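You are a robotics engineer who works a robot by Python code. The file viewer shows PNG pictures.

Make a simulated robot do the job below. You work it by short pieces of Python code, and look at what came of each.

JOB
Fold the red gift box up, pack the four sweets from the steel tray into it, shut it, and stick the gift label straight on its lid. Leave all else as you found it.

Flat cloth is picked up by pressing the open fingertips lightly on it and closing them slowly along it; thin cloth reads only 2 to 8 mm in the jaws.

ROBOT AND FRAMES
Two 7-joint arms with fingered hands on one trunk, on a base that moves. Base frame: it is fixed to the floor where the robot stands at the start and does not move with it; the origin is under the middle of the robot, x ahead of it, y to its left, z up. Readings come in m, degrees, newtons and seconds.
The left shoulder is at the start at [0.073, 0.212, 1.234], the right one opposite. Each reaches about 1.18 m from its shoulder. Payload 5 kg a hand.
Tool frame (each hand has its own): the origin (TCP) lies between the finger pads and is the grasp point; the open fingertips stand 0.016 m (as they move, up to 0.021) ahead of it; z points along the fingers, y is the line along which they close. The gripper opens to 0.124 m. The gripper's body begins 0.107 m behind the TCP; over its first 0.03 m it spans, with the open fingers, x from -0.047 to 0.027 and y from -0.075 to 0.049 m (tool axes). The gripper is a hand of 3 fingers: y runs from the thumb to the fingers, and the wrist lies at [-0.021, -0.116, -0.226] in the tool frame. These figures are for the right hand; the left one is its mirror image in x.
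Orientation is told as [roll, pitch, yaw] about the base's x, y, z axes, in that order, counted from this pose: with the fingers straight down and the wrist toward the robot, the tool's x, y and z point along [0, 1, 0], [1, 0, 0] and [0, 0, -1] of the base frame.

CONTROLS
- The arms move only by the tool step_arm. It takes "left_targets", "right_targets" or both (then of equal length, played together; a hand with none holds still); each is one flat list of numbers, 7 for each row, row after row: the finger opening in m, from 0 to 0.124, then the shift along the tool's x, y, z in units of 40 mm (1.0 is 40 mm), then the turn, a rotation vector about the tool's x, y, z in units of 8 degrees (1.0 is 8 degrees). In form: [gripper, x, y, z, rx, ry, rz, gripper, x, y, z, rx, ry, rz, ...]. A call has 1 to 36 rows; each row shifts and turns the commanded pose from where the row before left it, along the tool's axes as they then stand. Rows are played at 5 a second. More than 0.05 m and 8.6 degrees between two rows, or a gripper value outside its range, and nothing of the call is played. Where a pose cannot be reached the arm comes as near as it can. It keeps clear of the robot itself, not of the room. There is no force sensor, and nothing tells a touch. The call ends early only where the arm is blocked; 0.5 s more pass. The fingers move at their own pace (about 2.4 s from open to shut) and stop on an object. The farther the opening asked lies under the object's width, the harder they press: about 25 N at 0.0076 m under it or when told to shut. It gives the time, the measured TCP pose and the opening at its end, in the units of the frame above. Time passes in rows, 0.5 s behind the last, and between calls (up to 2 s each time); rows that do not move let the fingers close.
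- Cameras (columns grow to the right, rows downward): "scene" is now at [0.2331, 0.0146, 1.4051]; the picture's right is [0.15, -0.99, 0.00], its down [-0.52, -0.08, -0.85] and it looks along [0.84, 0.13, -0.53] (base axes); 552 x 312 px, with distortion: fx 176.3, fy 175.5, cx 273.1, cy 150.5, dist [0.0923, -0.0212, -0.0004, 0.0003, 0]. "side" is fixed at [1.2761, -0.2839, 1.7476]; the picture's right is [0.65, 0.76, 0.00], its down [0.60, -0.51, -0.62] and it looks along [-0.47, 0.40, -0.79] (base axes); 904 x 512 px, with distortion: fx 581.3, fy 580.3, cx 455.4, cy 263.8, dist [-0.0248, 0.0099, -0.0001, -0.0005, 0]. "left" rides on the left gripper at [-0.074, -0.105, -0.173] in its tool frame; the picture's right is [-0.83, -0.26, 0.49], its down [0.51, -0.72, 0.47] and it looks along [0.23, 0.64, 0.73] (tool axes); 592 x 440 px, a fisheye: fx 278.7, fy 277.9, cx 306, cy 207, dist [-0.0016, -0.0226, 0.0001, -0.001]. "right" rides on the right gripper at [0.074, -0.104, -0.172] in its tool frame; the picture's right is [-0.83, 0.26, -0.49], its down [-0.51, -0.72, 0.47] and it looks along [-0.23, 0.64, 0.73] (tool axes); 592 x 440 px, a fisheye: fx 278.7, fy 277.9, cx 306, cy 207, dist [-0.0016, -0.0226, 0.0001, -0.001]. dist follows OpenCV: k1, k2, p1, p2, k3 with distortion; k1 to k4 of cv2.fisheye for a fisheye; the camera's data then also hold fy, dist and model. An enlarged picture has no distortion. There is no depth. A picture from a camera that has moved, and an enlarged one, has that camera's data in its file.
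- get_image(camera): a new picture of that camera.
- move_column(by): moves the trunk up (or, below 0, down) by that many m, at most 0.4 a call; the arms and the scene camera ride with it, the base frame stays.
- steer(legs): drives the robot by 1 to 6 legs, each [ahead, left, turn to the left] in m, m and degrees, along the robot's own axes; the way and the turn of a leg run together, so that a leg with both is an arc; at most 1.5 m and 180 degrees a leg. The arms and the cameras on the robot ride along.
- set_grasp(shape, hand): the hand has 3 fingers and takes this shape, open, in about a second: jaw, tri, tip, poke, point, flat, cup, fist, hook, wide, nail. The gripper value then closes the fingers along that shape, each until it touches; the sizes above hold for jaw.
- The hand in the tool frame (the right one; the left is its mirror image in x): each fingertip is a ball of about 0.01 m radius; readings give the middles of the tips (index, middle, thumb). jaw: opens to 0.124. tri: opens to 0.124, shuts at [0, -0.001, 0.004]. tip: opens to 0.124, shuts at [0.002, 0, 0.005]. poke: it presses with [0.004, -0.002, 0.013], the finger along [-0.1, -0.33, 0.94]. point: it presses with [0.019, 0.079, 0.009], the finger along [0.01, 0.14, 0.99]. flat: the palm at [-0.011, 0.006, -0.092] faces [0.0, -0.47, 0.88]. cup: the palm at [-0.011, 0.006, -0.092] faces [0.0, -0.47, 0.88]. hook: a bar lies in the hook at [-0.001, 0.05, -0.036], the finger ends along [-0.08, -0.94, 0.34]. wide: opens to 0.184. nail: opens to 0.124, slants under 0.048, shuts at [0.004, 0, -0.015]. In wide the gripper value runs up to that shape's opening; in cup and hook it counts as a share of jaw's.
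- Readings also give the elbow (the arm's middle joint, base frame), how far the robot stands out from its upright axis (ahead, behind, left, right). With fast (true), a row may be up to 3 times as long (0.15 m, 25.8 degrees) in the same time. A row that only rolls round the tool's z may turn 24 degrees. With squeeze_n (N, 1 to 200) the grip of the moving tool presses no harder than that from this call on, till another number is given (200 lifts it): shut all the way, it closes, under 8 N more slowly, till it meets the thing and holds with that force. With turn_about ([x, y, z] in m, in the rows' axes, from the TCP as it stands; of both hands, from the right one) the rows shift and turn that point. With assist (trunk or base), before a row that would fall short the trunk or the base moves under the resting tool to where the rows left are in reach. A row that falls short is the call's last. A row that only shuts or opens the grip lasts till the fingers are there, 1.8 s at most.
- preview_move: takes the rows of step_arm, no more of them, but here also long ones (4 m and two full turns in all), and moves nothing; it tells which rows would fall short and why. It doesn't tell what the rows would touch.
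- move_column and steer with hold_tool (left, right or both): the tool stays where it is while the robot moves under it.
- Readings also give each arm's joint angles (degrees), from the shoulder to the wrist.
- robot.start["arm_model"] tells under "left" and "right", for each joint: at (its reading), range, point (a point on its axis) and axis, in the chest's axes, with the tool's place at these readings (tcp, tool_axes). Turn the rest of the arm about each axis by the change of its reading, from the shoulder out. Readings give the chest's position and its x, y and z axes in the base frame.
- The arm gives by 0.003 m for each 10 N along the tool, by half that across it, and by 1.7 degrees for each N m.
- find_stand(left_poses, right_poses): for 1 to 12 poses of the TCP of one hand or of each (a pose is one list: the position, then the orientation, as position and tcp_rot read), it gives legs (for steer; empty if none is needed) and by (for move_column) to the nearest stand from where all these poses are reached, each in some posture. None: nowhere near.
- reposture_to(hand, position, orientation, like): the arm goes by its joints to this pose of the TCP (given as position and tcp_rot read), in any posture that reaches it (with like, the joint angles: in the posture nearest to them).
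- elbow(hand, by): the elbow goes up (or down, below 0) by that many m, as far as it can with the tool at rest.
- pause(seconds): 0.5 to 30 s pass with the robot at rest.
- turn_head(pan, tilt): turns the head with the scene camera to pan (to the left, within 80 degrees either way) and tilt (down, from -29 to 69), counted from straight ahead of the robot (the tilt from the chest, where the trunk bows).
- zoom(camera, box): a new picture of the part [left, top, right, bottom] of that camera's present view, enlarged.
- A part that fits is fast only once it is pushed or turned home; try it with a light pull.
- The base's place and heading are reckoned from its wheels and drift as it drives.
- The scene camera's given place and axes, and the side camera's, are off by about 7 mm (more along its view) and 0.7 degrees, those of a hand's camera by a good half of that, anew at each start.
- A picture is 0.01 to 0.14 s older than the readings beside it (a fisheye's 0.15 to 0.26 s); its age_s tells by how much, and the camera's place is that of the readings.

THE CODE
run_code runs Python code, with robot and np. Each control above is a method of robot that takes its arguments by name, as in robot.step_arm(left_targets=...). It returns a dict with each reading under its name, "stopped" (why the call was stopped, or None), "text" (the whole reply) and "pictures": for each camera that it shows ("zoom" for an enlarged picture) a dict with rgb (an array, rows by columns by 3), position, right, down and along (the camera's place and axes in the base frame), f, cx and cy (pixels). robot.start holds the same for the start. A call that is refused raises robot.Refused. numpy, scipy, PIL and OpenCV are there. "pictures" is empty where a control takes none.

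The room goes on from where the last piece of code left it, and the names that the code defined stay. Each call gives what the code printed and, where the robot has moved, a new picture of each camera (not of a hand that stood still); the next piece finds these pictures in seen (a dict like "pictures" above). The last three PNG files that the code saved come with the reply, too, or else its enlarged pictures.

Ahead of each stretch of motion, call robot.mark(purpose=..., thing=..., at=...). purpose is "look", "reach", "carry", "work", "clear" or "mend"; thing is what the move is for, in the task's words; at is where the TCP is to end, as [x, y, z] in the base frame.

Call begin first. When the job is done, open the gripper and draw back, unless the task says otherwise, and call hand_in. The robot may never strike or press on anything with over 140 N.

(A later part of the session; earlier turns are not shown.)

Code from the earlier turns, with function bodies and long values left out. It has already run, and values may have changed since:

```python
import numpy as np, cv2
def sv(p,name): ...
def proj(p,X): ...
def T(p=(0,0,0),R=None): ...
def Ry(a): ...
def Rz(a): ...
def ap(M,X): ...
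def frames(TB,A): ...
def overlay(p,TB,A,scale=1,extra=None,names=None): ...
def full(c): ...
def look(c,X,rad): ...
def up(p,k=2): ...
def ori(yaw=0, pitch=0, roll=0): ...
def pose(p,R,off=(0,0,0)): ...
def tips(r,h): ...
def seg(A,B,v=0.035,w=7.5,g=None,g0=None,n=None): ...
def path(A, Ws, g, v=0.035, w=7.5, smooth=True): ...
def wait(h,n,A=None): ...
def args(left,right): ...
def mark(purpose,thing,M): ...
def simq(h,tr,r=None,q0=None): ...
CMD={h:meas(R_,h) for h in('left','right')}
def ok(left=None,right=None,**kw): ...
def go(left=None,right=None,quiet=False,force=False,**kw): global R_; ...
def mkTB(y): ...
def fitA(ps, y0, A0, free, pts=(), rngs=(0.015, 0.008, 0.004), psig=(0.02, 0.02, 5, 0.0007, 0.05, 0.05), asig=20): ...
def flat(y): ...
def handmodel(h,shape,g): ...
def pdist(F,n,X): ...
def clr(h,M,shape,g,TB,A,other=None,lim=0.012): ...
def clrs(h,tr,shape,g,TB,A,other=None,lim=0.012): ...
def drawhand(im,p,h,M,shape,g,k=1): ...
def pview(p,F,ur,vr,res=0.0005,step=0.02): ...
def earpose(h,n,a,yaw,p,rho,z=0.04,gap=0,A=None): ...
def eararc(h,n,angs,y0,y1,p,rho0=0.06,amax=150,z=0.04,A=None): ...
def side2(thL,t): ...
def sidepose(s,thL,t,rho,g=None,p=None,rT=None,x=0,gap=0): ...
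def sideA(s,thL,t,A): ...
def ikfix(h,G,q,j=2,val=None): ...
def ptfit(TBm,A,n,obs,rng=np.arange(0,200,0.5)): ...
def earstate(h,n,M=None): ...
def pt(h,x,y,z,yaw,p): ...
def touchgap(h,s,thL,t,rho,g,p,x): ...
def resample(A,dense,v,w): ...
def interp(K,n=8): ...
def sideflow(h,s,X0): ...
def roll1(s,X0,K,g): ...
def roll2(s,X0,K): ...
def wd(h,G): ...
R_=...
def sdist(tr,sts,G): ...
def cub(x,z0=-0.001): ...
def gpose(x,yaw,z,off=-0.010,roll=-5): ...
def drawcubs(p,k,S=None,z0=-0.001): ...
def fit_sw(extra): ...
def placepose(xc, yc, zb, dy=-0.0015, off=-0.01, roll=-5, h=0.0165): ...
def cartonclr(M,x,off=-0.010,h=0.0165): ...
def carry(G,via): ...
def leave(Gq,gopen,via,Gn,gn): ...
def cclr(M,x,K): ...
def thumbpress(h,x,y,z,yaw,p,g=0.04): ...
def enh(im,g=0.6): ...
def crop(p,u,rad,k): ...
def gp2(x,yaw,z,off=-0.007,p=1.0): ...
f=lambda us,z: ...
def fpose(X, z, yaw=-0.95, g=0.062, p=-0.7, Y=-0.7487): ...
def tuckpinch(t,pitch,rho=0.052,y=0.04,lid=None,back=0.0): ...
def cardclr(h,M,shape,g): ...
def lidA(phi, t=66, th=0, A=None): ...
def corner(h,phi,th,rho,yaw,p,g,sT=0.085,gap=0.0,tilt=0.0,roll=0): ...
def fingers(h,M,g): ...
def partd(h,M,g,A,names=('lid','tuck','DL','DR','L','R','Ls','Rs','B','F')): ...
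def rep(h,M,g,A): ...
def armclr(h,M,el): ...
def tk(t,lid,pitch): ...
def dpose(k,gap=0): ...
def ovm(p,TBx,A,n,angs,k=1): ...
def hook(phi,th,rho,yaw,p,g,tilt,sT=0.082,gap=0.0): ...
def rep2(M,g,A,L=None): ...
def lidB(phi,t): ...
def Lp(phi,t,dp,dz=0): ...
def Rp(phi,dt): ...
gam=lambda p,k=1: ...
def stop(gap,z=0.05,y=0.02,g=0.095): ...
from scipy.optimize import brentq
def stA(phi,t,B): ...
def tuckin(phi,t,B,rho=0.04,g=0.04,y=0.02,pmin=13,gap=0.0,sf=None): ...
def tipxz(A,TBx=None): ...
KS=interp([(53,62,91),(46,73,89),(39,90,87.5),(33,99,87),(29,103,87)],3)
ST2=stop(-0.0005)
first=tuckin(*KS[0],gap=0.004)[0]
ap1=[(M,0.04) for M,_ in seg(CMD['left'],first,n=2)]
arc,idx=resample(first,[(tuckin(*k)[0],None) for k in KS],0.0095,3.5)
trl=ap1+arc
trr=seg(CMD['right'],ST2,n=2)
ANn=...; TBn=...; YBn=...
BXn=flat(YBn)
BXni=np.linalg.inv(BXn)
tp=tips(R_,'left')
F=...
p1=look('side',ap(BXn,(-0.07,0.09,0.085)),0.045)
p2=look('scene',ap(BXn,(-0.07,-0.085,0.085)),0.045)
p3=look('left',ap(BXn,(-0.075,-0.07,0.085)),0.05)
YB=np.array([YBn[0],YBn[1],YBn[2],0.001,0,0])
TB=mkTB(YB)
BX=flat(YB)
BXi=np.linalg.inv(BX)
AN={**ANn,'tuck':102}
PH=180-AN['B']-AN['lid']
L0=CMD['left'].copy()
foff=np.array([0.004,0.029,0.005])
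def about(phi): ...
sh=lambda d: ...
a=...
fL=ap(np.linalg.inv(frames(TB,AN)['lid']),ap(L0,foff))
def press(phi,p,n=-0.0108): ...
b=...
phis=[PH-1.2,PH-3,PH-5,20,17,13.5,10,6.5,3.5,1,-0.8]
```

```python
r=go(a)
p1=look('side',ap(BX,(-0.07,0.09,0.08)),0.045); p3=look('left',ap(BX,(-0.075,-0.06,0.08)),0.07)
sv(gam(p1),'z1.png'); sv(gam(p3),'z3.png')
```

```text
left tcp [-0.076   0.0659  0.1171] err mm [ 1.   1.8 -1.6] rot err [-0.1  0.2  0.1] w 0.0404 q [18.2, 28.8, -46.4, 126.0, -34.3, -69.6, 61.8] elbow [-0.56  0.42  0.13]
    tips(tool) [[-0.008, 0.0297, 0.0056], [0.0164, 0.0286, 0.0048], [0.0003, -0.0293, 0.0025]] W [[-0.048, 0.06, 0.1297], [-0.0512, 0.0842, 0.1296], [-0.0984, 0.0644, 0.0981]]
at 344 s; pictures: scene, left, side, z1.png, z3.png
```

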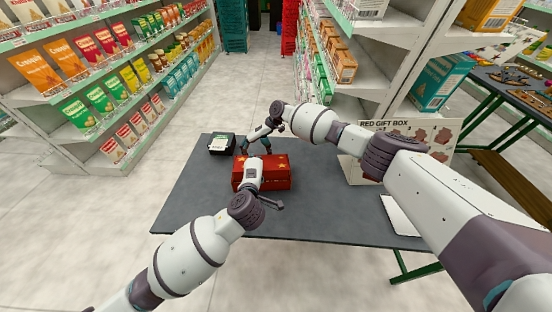

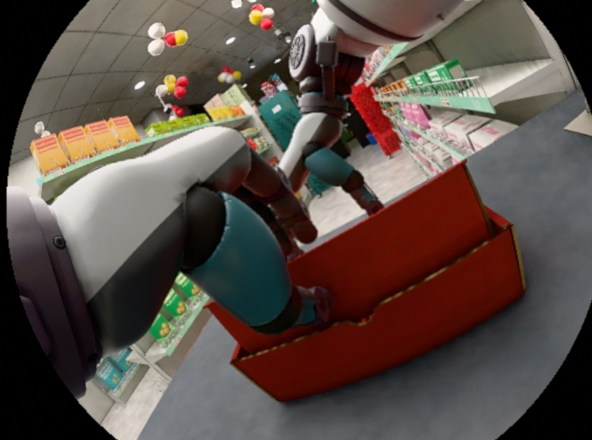

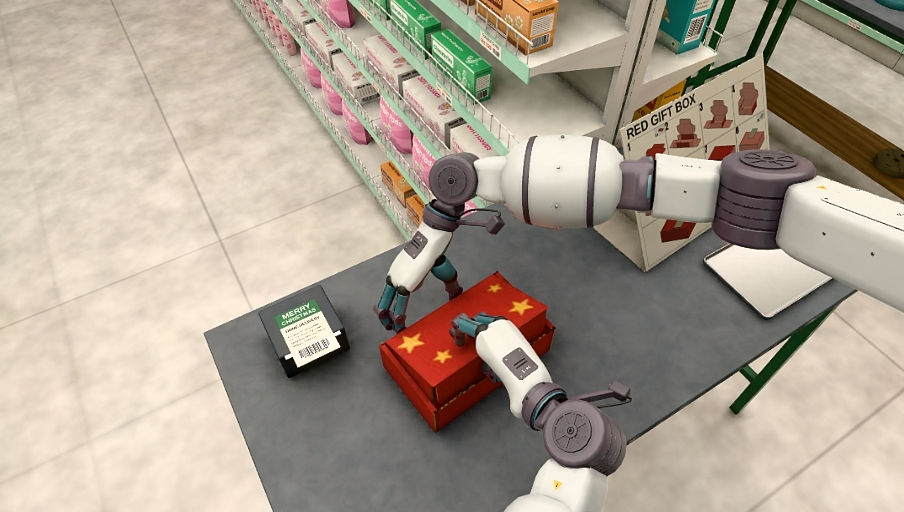

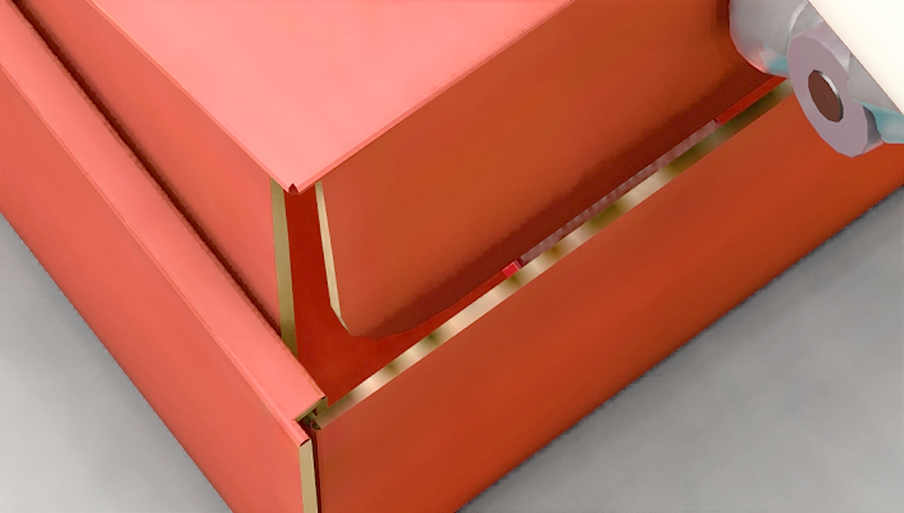

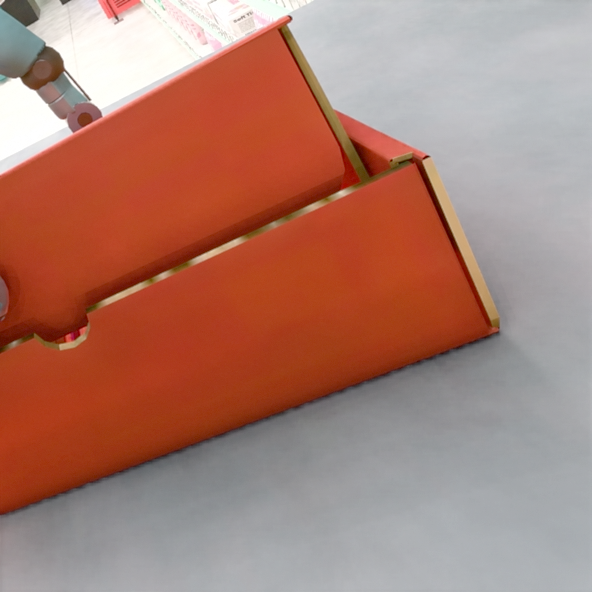

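```python
mark('work','lid of the gift box',b[-1][0]); r=go(b)
pl=full('left'); pr=full('right'); pc=look('scene',(-0.02,0.04,0.06),0.17); ps=look('side',(-0.02,0.04,0.06),0.15)
YBn,ANn=fitA([pl,pr,ps,pc],YB,stA(0,88,90),['B','lid'],rngs=(0.006,0.004),psig=(0.02,0.02,6,0.0007,0.1,0.1),asig=10)
sv(up(pr,2),'z1.png'); sv(gam(ps),'z2.png'); sv(gam(look('left',ap(BX,(-0.06,-0.06,0.07)),0.09)),'z3.png')
```

```text
left tcp [-0.0913  0.0639  0.0817] err mm [2.9 0.7 0.1] rot err [ 0.2 -0.2  0.1] w 0.0394 q [23.7, 26.3, -42.7, 124.6, -8.5, -84.2, 51.2] elbow [-0.52  0.4   0.13]
    tips(tool) [[-0.0078, 0.0306, 0.0038], [0.0167, 0.0283, 0.0041], [0.0001, -0.0303, 0.0037]] W [[-0.0601, 0.0581, 0.0844], [-0.0639, 0.0824, 0.0837], [-0.12, 0.0621, 0.0716]]
pose [-0.0228  0.0477  3.7136  0.0008 -0.0144  0.044 ] n [201, 151, 205, 123] med 0.5 {'B': (91.3, 0.2), 'lid': (89.9, 0.8)}
at 346 s; pictures: scene, left, side, z1.png, z2.png, z3.png
```

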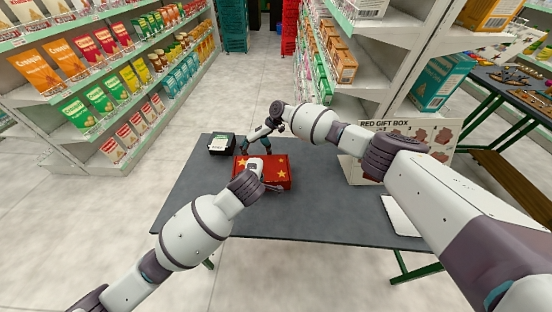

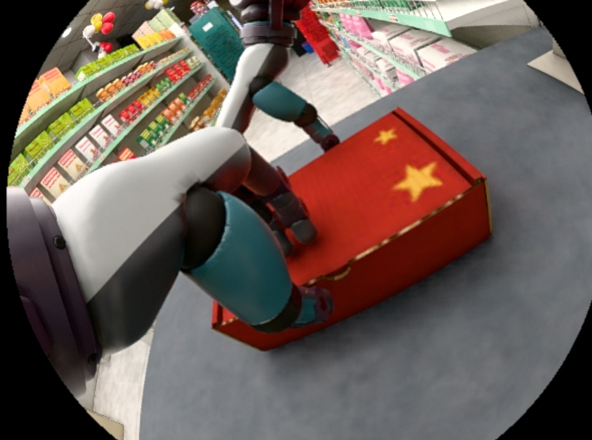

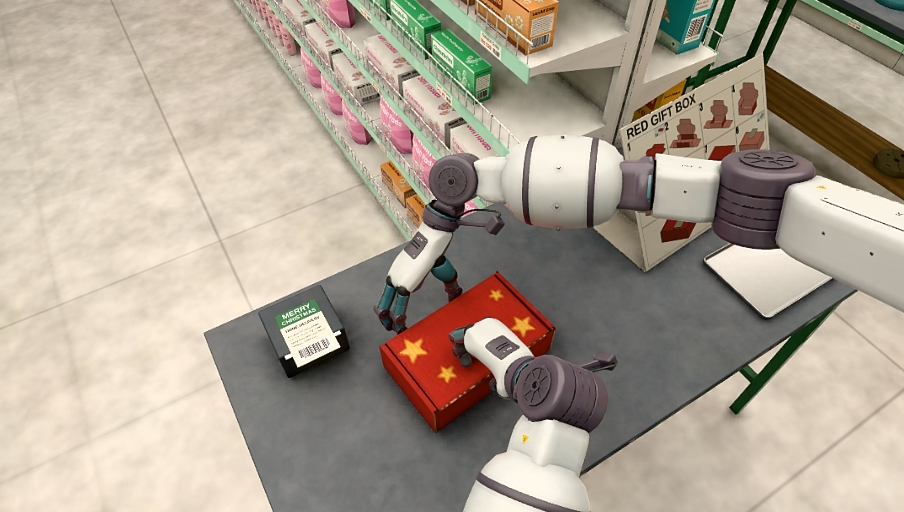

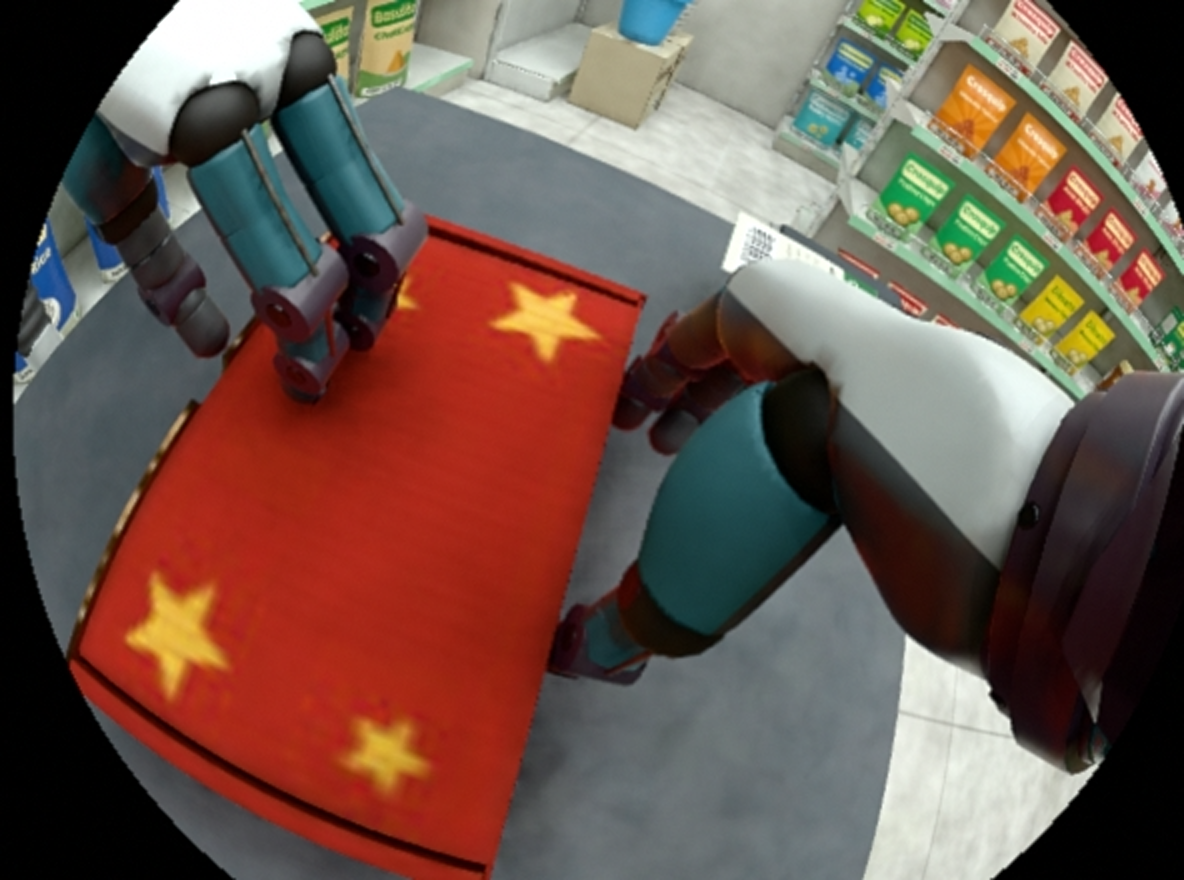

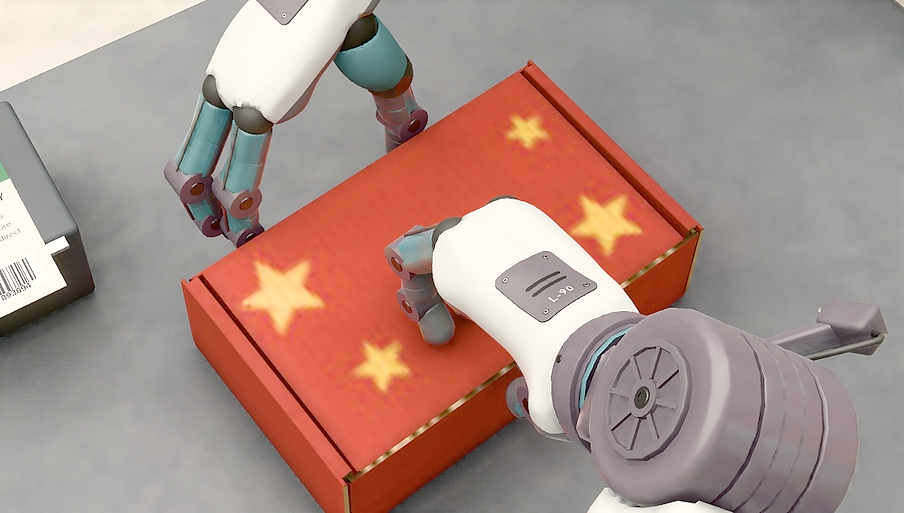

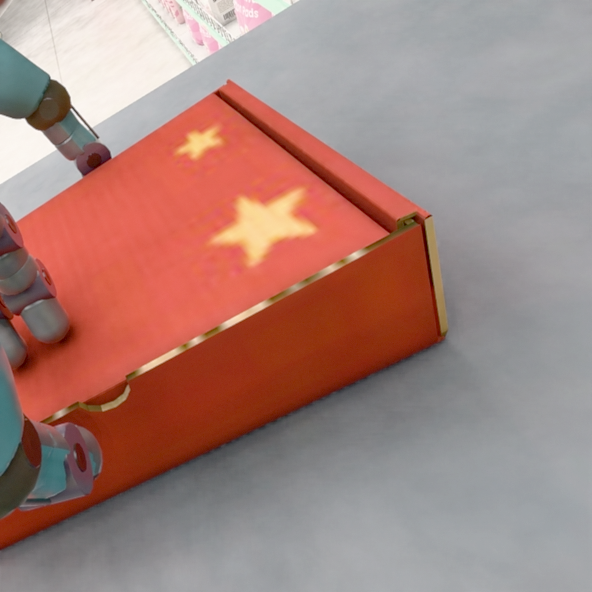

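```python
YB=np.array([YBn[0],YBn[1],YBn[2],0.001,0,0]); TB=mkTB(YB); BX=flat(YB); BXi=np.linalg.inv(BX); AN={**ANn,'tuck':88}
pr2=look('right',(0.10,0.27,0.072),0.06); pc2=look('scene',(0.13,0.27,0.06),0.075); ps2=look('side',(0.12,0.27,0.06),0.07)
LC=np.array([(0.1989,0.3061,0.072),(0.194,0.2308,0.072),(0.0802,0.2379,0.072),(0.0847,0.3133,0.072)])
def drawpoly(p,Q,k=1,im=None,col=(0,255,255)):
    im=up(p,k) if im is None else im
    for u in (proj(p,Q)+0.5)*k-0.5: cv2.circle(im,(int(round(u[0])),int(round(u[1]))),3,col,1,cv2.LINE_AA)
    return im
sv(drawpoly(pr2,LC),'z1.png'); sv(drawpoly(pc2,LC,2),'z2.png'); sv(drawpoly(ps2,LC,im=gam(ps2)),'z3.png')
```

```text
at 346 s; pictures: z1.png, z2.png, z3.png
```

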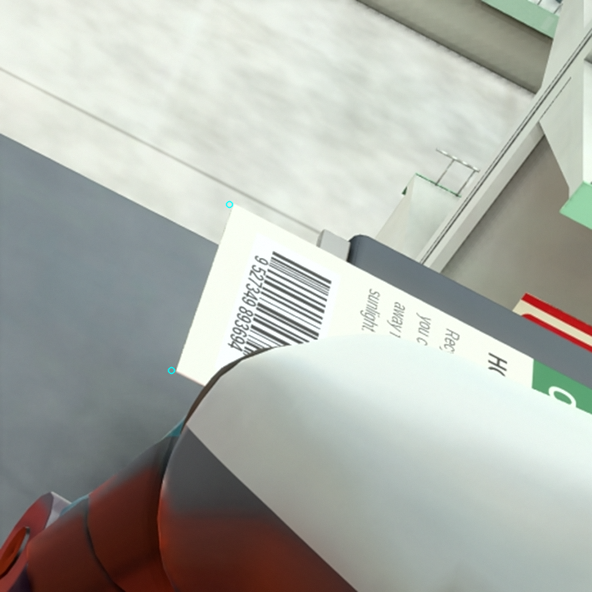

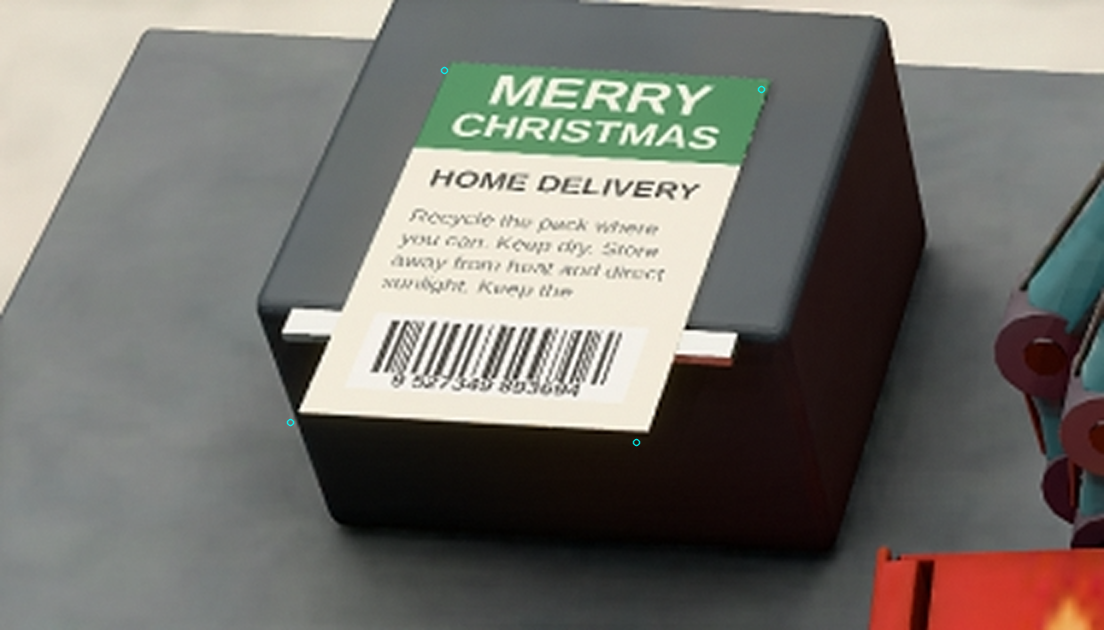

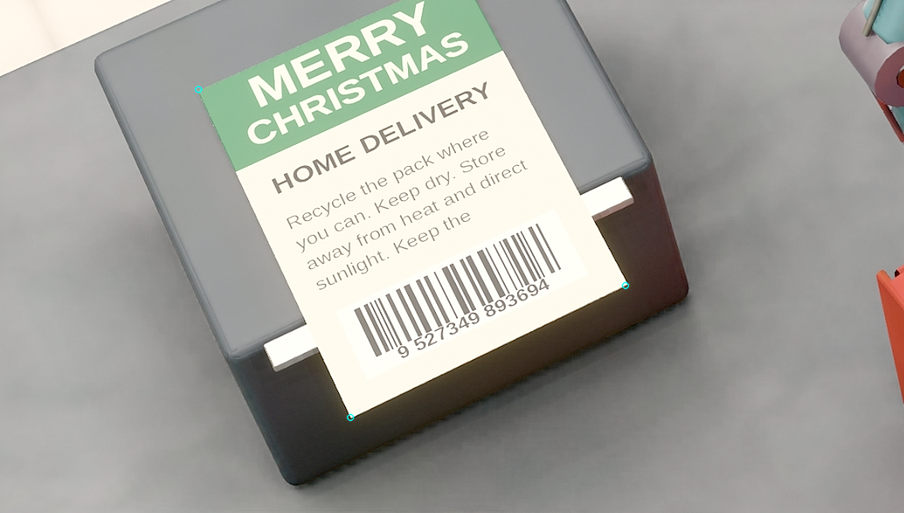

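```python
LY=np.degrees(np.arctan2(*(LC[:2].mean(0)-LC[2:].mean(0))[[1,0]])); LN=LC[2:].mean(0); LF=T(LN,Rz(LY)); print(LY,LN)
def labpose(d,p=58,dz=0.0,y=0.0): return LF@pose((d,y,dz),ori(0,p),(0.002,-0.001,0.004))
LG=labpose(0.014); LHV=labpose(-0.022,dz=0.002)
l0=CMD['left']
a=[(T((0,0,0.004))@l0,None),(T((-0.002,0.002,0.014))@l0,None)]
b=path(a[-1][0],[pose((-0.085,0.10,0.125),ori(3,18)),pose((-0.03,0.25,0.125),ori(-2,42)),pose((0.015,0.28,0.09),ori(LY,56)),LHV],0.03,v=0.036,w=7)
trl=a+b
RWT=BX@T((0.108,-0.02,0.125),Ry(6)@ori(88,-1.5))
trr=wait('right',1)+[(sh((0.008,0,0.002))@CMD['right'],None)]+path(sh((0.008,0,0.002))@CMD['right'],[sh((0.018,-0.005,0.04))@CMD['right'],RWT],0.04,v=0.02)
aa=args(trl,trr); print(len(trl),len(trr))
for i,((M,g2),(L,g)) in enumerate(zip(aa['right'],aa['left'])):
    print(i,np.round(L[:3,3],3),clr('left',L,'jaw',0.035,TB,AN,other=('right',M,'jaw',0.06),lim=0.03),clr('right',M,'jaw',0.07,TB,AN,lim=0.005))
print(clr('left',LG,'jaw',0.03,TB,AN,lim=0.05))
for (M,_),(q,e,el) in list(zip(trl+[(LG,0)],simq('left',trl+[(LG,0)])))[::2]: print(np.round(q),round(e,4),np.round(el,2),armclr('left',M,el)[1])
print(ok(trl,trr))
```

```text
-3.588850177329625 [0.0824 0.2756 0.072 ]
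11 7
0 [-0.094  0.063  0.086] {'F/indextip': 27, 'F/middletip': 27, 'F/thumb': 30, 'F/thumbtip': 6, 'lid/index': 22, 'lid/indextip': 3, 'lid/middle': 23, 'lid/middletip': 3, 'lid/thumbtip': 12, 'tuck/indextip': 23, 'tuck/middletip': 24, 'tuck/thumbtip': 11} {'B/index': 2, 'B/indextip': -2, 'B/thumb': 2, 'B/thumbtip': 0, 'lid/index': 4, 'lid/indextip': 4, 'lid/thumb': 3, 'lid/thumbtip': 3}
1 [-0.096  0.065  0.096] {'F/thumbtip': 11, 'lid/indextip': 13, 'lid/middletip': 13, 'lid/thumbtip': 17, 'tuck/indextip': 27, 'tuck/middletip': 28, 'tuck/thumbtip': 17} {}
2 [-0.088  0.092  0.116] {'F/thumbtip': 21, 'lid/thumbtip': 24, 'tuck/thumbtip': 25} {}
3 [-0.076  0.123  0.123] {'F/thumbtip': 26, 'lid/thumbtip': 26, 'tuck/thumbtip': 28} {}
4 [-0.065  0.156  0.125] {'F/thumbtip': 30, 'FL/thumbtip': 30, 'lid/thumbtip': 25, 'DL/thumbtip': 27, 'tuck/thumbtip': 30, 'L/thumbtip': 26, 'Ls/thumbtip': 23, 'Li/thumbtip': 24} {}
5 [-0.053  0.188  0.125] {'FL/thumbtip': 30, 'L/thumbtip': 24, 'Ls/thumbtip': 23, 'Li/thumbtip': 27} {}
6 [-0.04   0.22   0.124] {} {}
7 [-0.023  0.25   0.118] {} {}
8 [-0.003  0.268  0.104] {} {}
9 [0.025 0.278 0.088] {} {}
10 [0.058 0.275 0.077] {} {}
{'F/cam': 18, 'FL/cam': 18, 'lid/cam': 28, 'DL/cam': 30, 'tuck/cam': 32, 'L/cam': 15, 'Ls/cam': 17, 'Li/cam': 22, 'table/thumb': 45, 'table/thumbtip': 43, 'table/wrist': 43}
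[ 23.  26. -42. 125.  -8. -85.  51.] 0.0 [-0.51  0.4   0.13] 70
[ 22.  29. -39. 128.  -9. -82.  50.] 0.0 [-0.52  0.42  0.14] 78
[ 17.  37. -34. 129. -12. -66.  53.] 0.0 [-0.57  0.48  0.16] 105
[ 10.  43. -28. 125. -20. -47.  61.] 0.0 [-0.61  0.52  0.19] 128
[  3.  36. -17. 114. -41. -24.  72.] 0.0 [-0.66  0.48  0.15] 80
[  6.  17.  -4. 100. -59.  -3.  76.] 0.0 [-0.63  0.35  0.09] 18
True
at 346 s; pictures: scene, side
```

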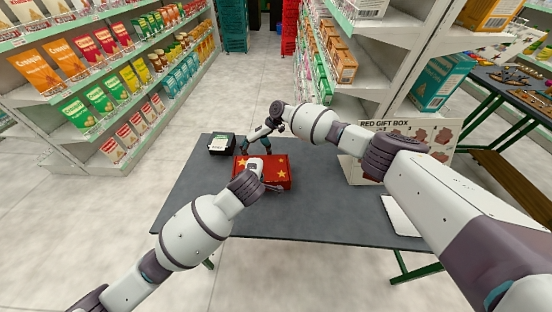

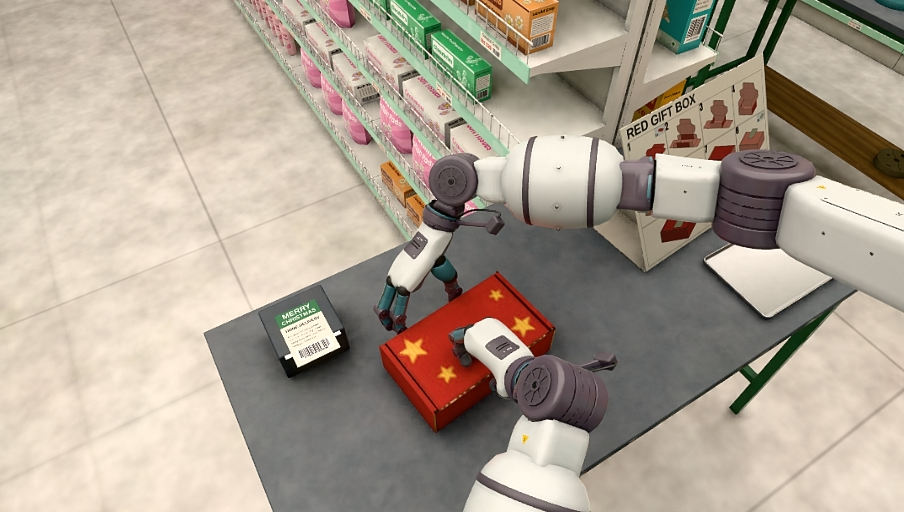

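```python
mark('reach','gift label',LHV); r=go(trl,trr)
pl=full('left'); pr=full('right'); pc=look('scene',(-0.02,0.04,0.06),0.17); ps=look('side',(-0.02,0.04,0.06),0.15)
YBn,ANn=fitA([pl,pr,ps,pc],YB,stA(0,88,91),['B','lid'],rngs=(0.006,0.004),psig=(0.02,0.02,6,0.0007,0.1,0.1),asig=10)
sv(drawpoly(pl,LC,2),'z1.png'); sv(gam(ps),'z2.png'); sv(gam(pc,2),'z3.png')
```

```text
left tcp [0.0579 0.2762 0.078 ] err mm [0.4 1.  1. ] rot err [ 0.3 -0.1  0.2] w 0.03 q [6.4, 19.2, -6.0, 100.4, -71.1, -4.7, 89.2] elbow [-0.63  0.36  0.09]
    tips(tool) [[-0.0083, 0.025, 0.0046], [0.0161, 0.0254, 0.0045], [0.0002, -0.0256, 0.002]] W [[0.0745, 0.2668, 0.0967], [0.076, 0.2911, 0.0972], [0.0461, 0.2772, 0.0552]]
right tcp [0.0845 0.0339 0.1239] err mm [-1.8 -0.8 -1.1] rot err [-0.1 -0.  -0.1] w 0.0405 q [78.8, 22.2, -78.7, 66.8, 102.8, -67.1, -53.0] elbow [-0.2  -0.36  0.4 ]
    tips(tool) [[0.0088, 0.0288, 0.0044], [-0.0158, 0.0284, 0.0048], [-0.0002, -0.031, 0.003]] W [[0.0744, 0.0623, 0.1195], [0.0988, 0.0626, 0.1165], [0.0853, 0.0028, 0.1218]]
pose [-0.0229  0.0475  3.7779  0.0031 -0.0448  0.1421] n [184, 215, 254, 227] med 0.68 {'B': (92.9, 0.2), 'lid': (87.4, 0.3)}
at 349 s; pictures: scene, right, left, side, z1.png, z2.png, z3.png
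```

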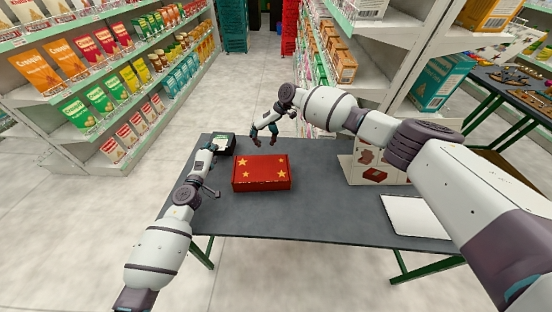

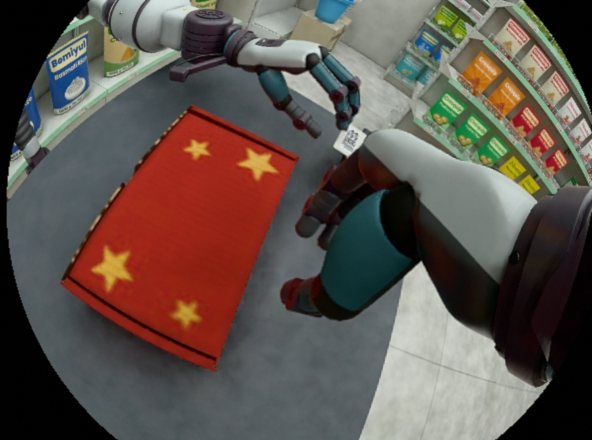

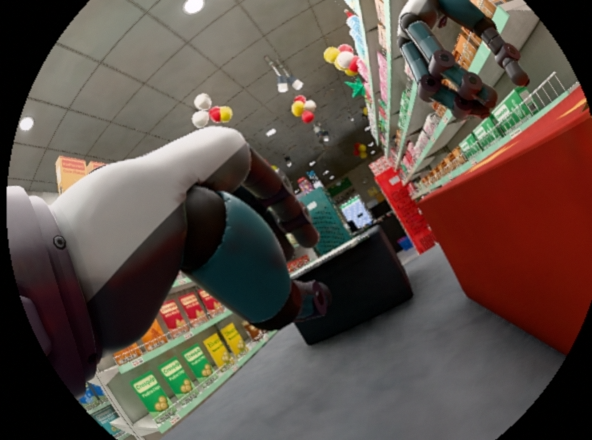

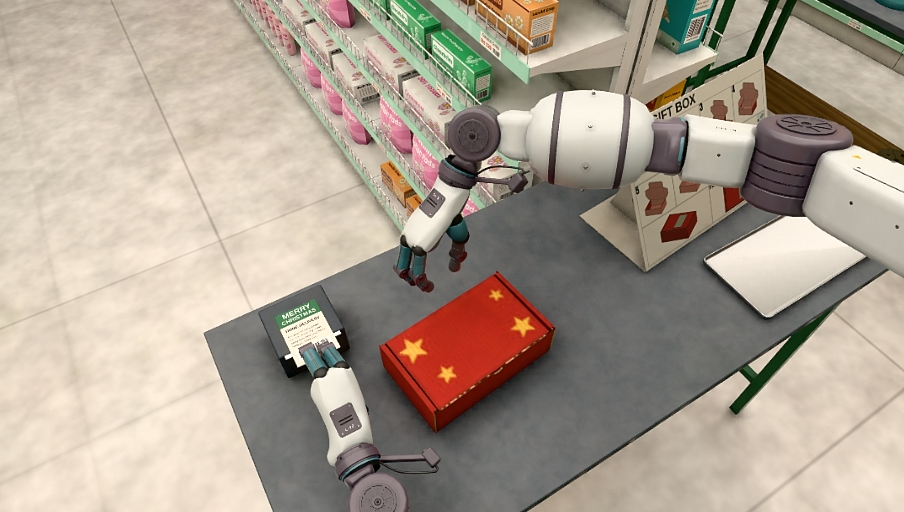

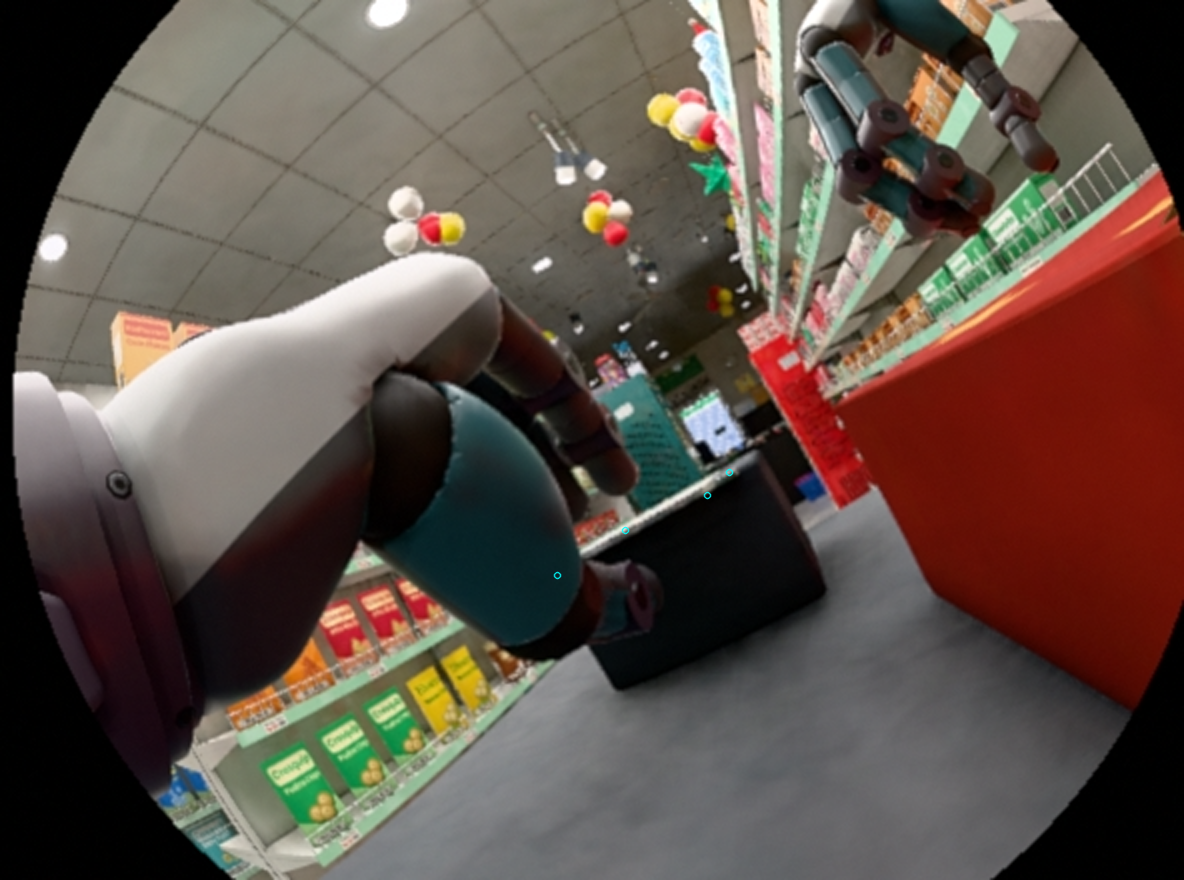

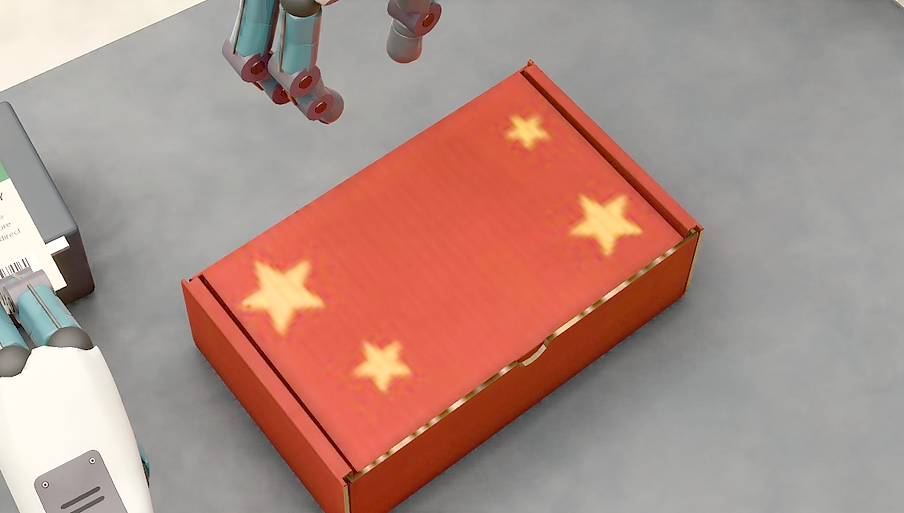

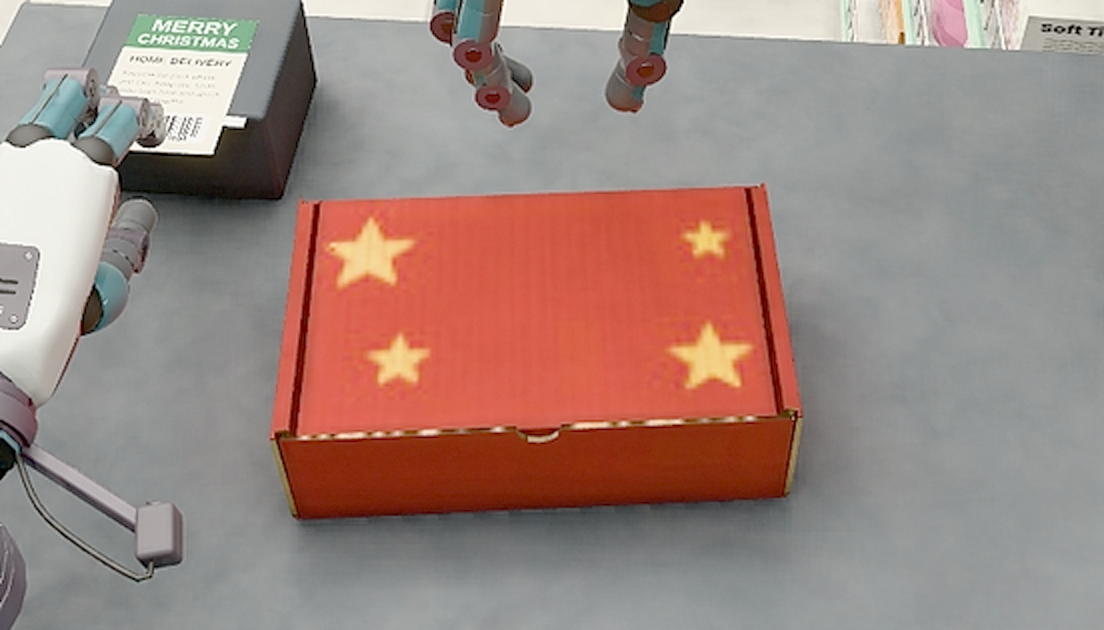

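```python
p1=look('left',(0.085,0.255,0.073),0.05); tp=tips(R_,'left')
im=gam(p1)
for dz,col in ((0,(0,255,255)),(0.004,(255,255,0))): im=drawpoly(p1,LC+[0,0,dz],im=im,col=col)
for x in tp:
    u=proj(p1,x)[0]; cv2.circle(im,(int(u[0]),int(u[1])),int(0.01*p1['f']/((x-p1['position'])@p1['along'])),(0,255,0),1,cv2.LINE_AA)
sv(cv2.resize(im,None,fx=1.6,fy=1.6,interpolation=cv2.INTER_CUBIC),'z1.png')
p2=look('right',(0.085,0.27,0.073),0.05); im=gam(p2); im=drawpoly(p2,LC,im=im)
for x in tp:
    u=proj(p2,x)[0]; cv2.circle(im,(int(u[0]),int(u[1])),int(0.01*p2['f']/((x-p2['position'])@p2['along'])),(0,255,0),1,cv2.LINE_AA)
sv(im,'z2.png'); print(p1['position'])
```

```text
[-0.1445  0.2154  0.0823]
at 349 s; pictures: z1.png, z2.png
```

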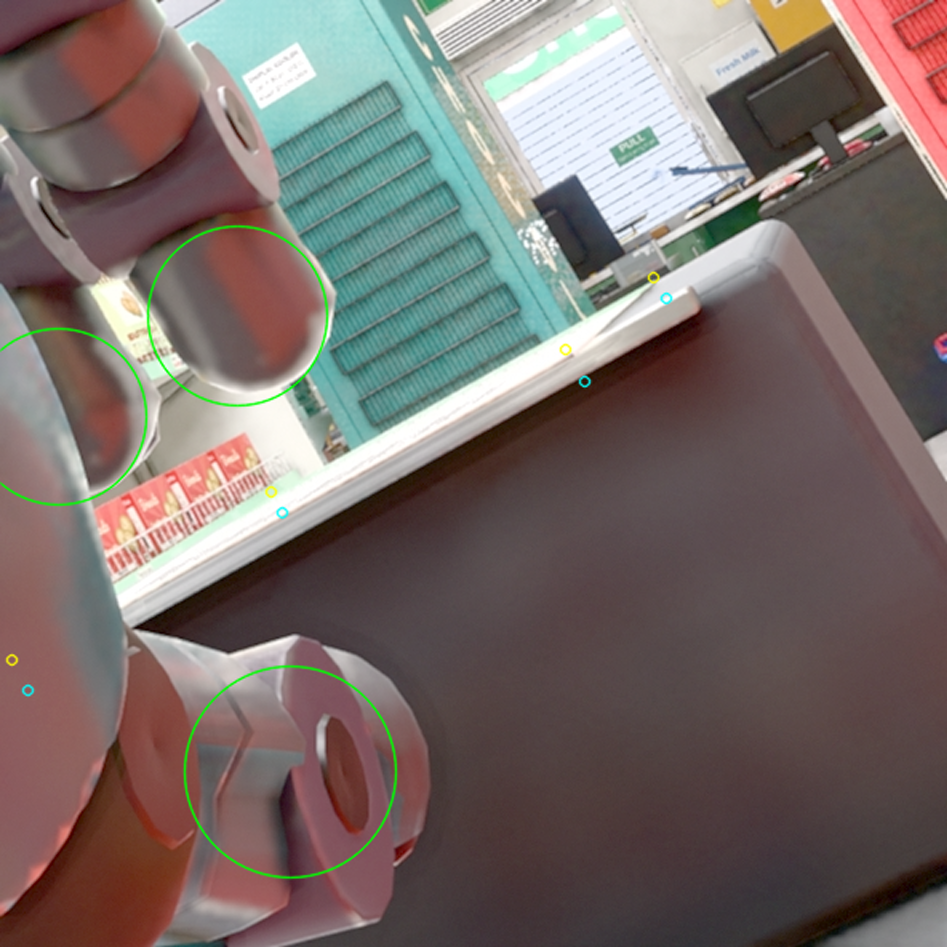

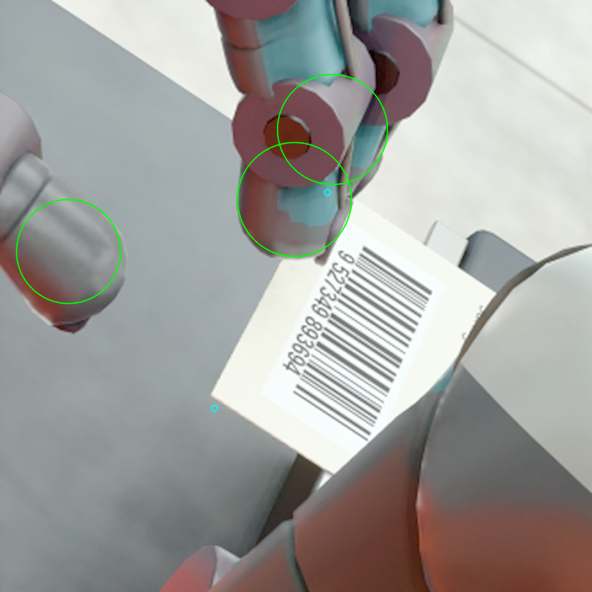

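```python
LG=labpose(0.0135,dz=0.0015)
trl=[(M,0.024) for M,_ in seg(CMD['left'],LG,n=2)]+[(LG,0.0)]+wait('left',2,LG)
if ok(trl):
    mark('reach','gift label',LG); r=go(trl,squeeze_n=15)
    p2=look('right',(0.10,0.27,0.073),0.06); ps2=look('side',(0.13,0.27,0.07),0.07); p1=look('left',(0.10,0.255,0.073),0.06)
    sv(gam(p1),'z1.png'); sv(gam(p2),'z2.png'); sv(drawpoly(ps2,LC),'z3.png')
```

```text
left tcp [0.0937 0.2732 0.0775] err mm [0.8 0.3 1. ] rot err [ 0.5 -0.5  0.4] w 0.0025 q [10.6, 16.5, -5.1, 96.0, -71.9, -2.4, 87.8] elbow [-0.6   0.34  0.09]
    tips(tool) [[-0.0081, 0.0083, 0.0053], [0.0151, 0.0091, 0.0035], [-0.0002, -0.0116, 0.0035]] W [[0.1021, 0.2646, 0.0817], [0.1023, 0.2878, 0.0835], [0.0907, 0.2733, 0.0657]]
at 352 s; pictures: scene, left, side, z1.png, z2.png, z3.png
```

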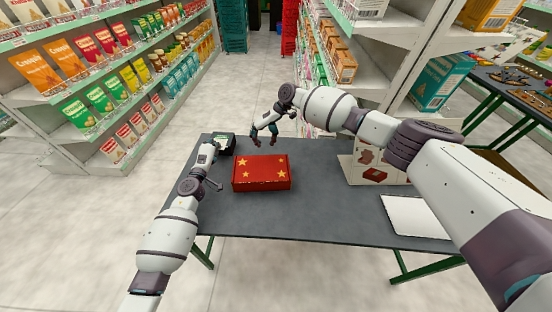

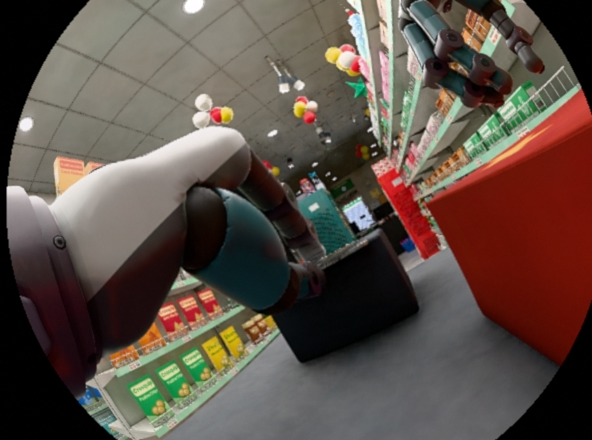

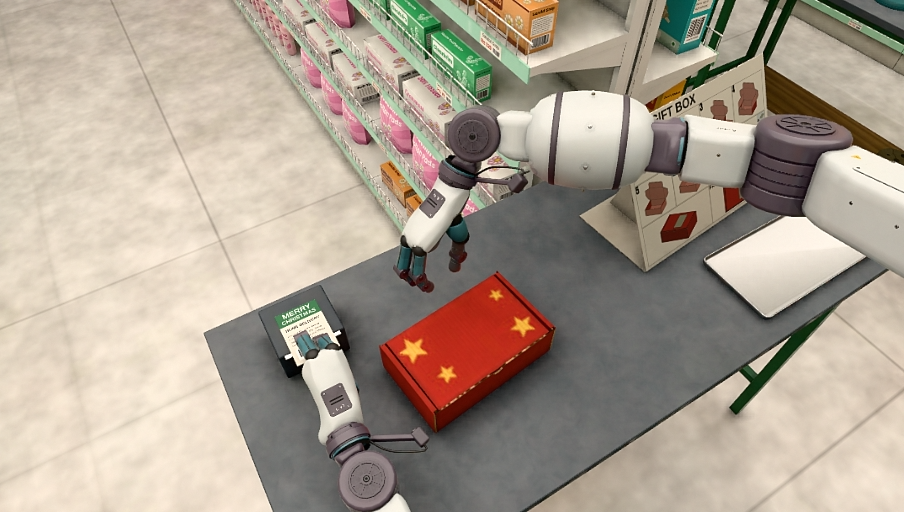

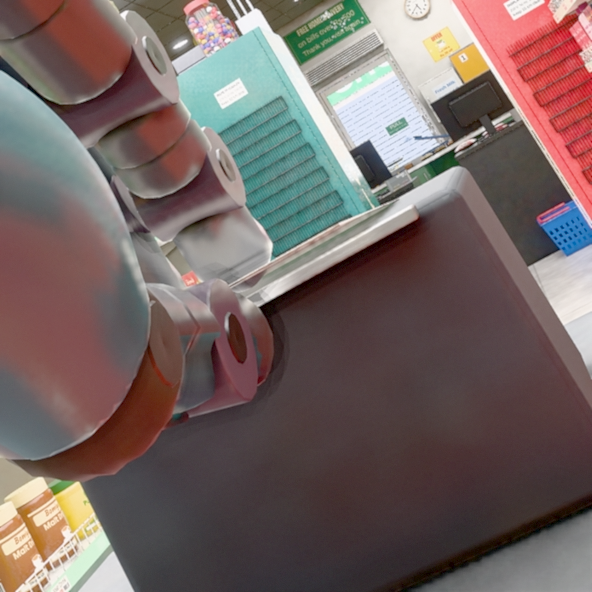

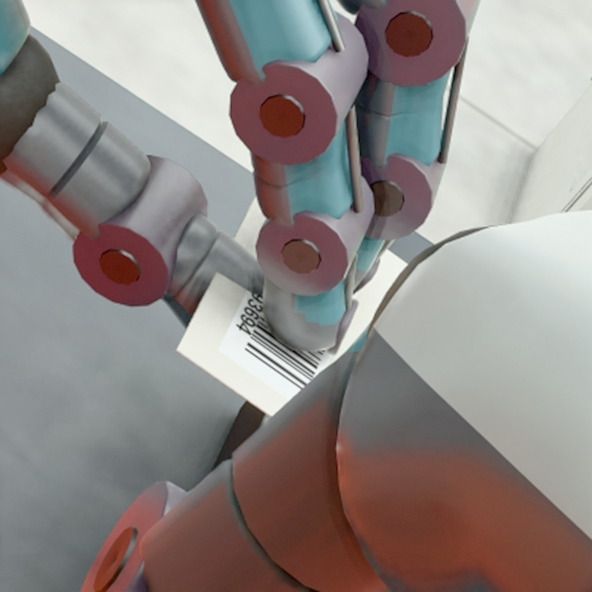

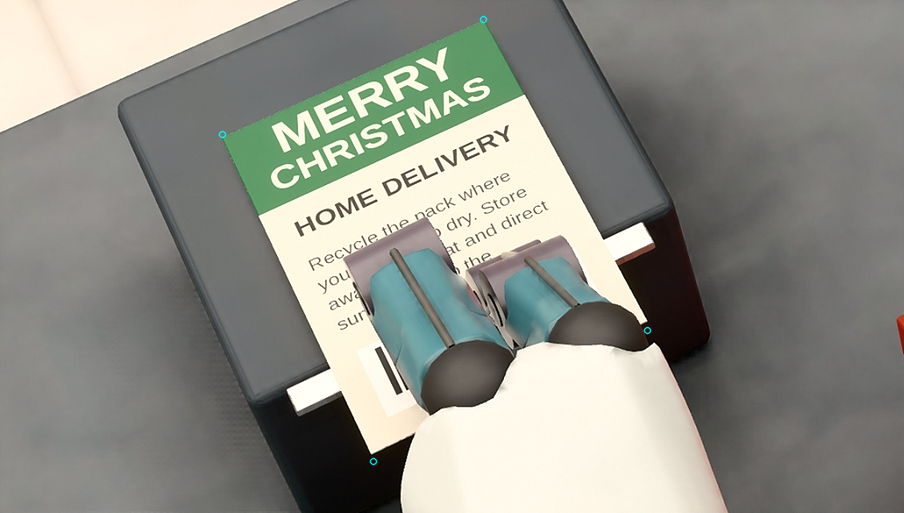

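```python
trl=[(labpose(0.0135+dx,58+dp,dz=0.0015+dz),None) for dx,dz,dp in [(0,0.005,0),(0.001,0.013,0),(0.003,0.024,1),(0.006,0.036,3),(0.010,0.048,5)]]
if ok(trl):
    mark('carry','gift label',trl[-1][0]); r=go(trl)
    p2=look('right',(0.12,0.27,0.1),0.08); ps2=look('side',(0.13,0.27,0.09),0.08); p1=look('left',(0.13,0.255,0.1),0.09)
    sv(gam(p1),'z1.png'); sv(gam(p2),'z2.png'); sv(drawpoly(ps2,LC),'z3.png')
```

```text
left tcp [0.1044 0.2745 0.1236] err mm [ 1.7  2.2 -0.6] rot err [ 0.3 -0.  -0.1] w 0.002 q [11.9, 11.7, 0.3, 97.6, -75.8, 3.3, 88.0] elbow [-0.59  0.31  0.08]
    tips(tool) [[-0.0082, 0.007, 0.0036], [0.0159, 0.0079, 0.004], [0.0, -0.0083, 0.0019]] W [[0.1102, 0.2659, 0.1281], [0.1125, 0.2899, 0.1289], [0.1023, 0.2747, 0.1153]]
at 354 s; pictures: scene, left, side, z1.png, z2.png, z3.png
```

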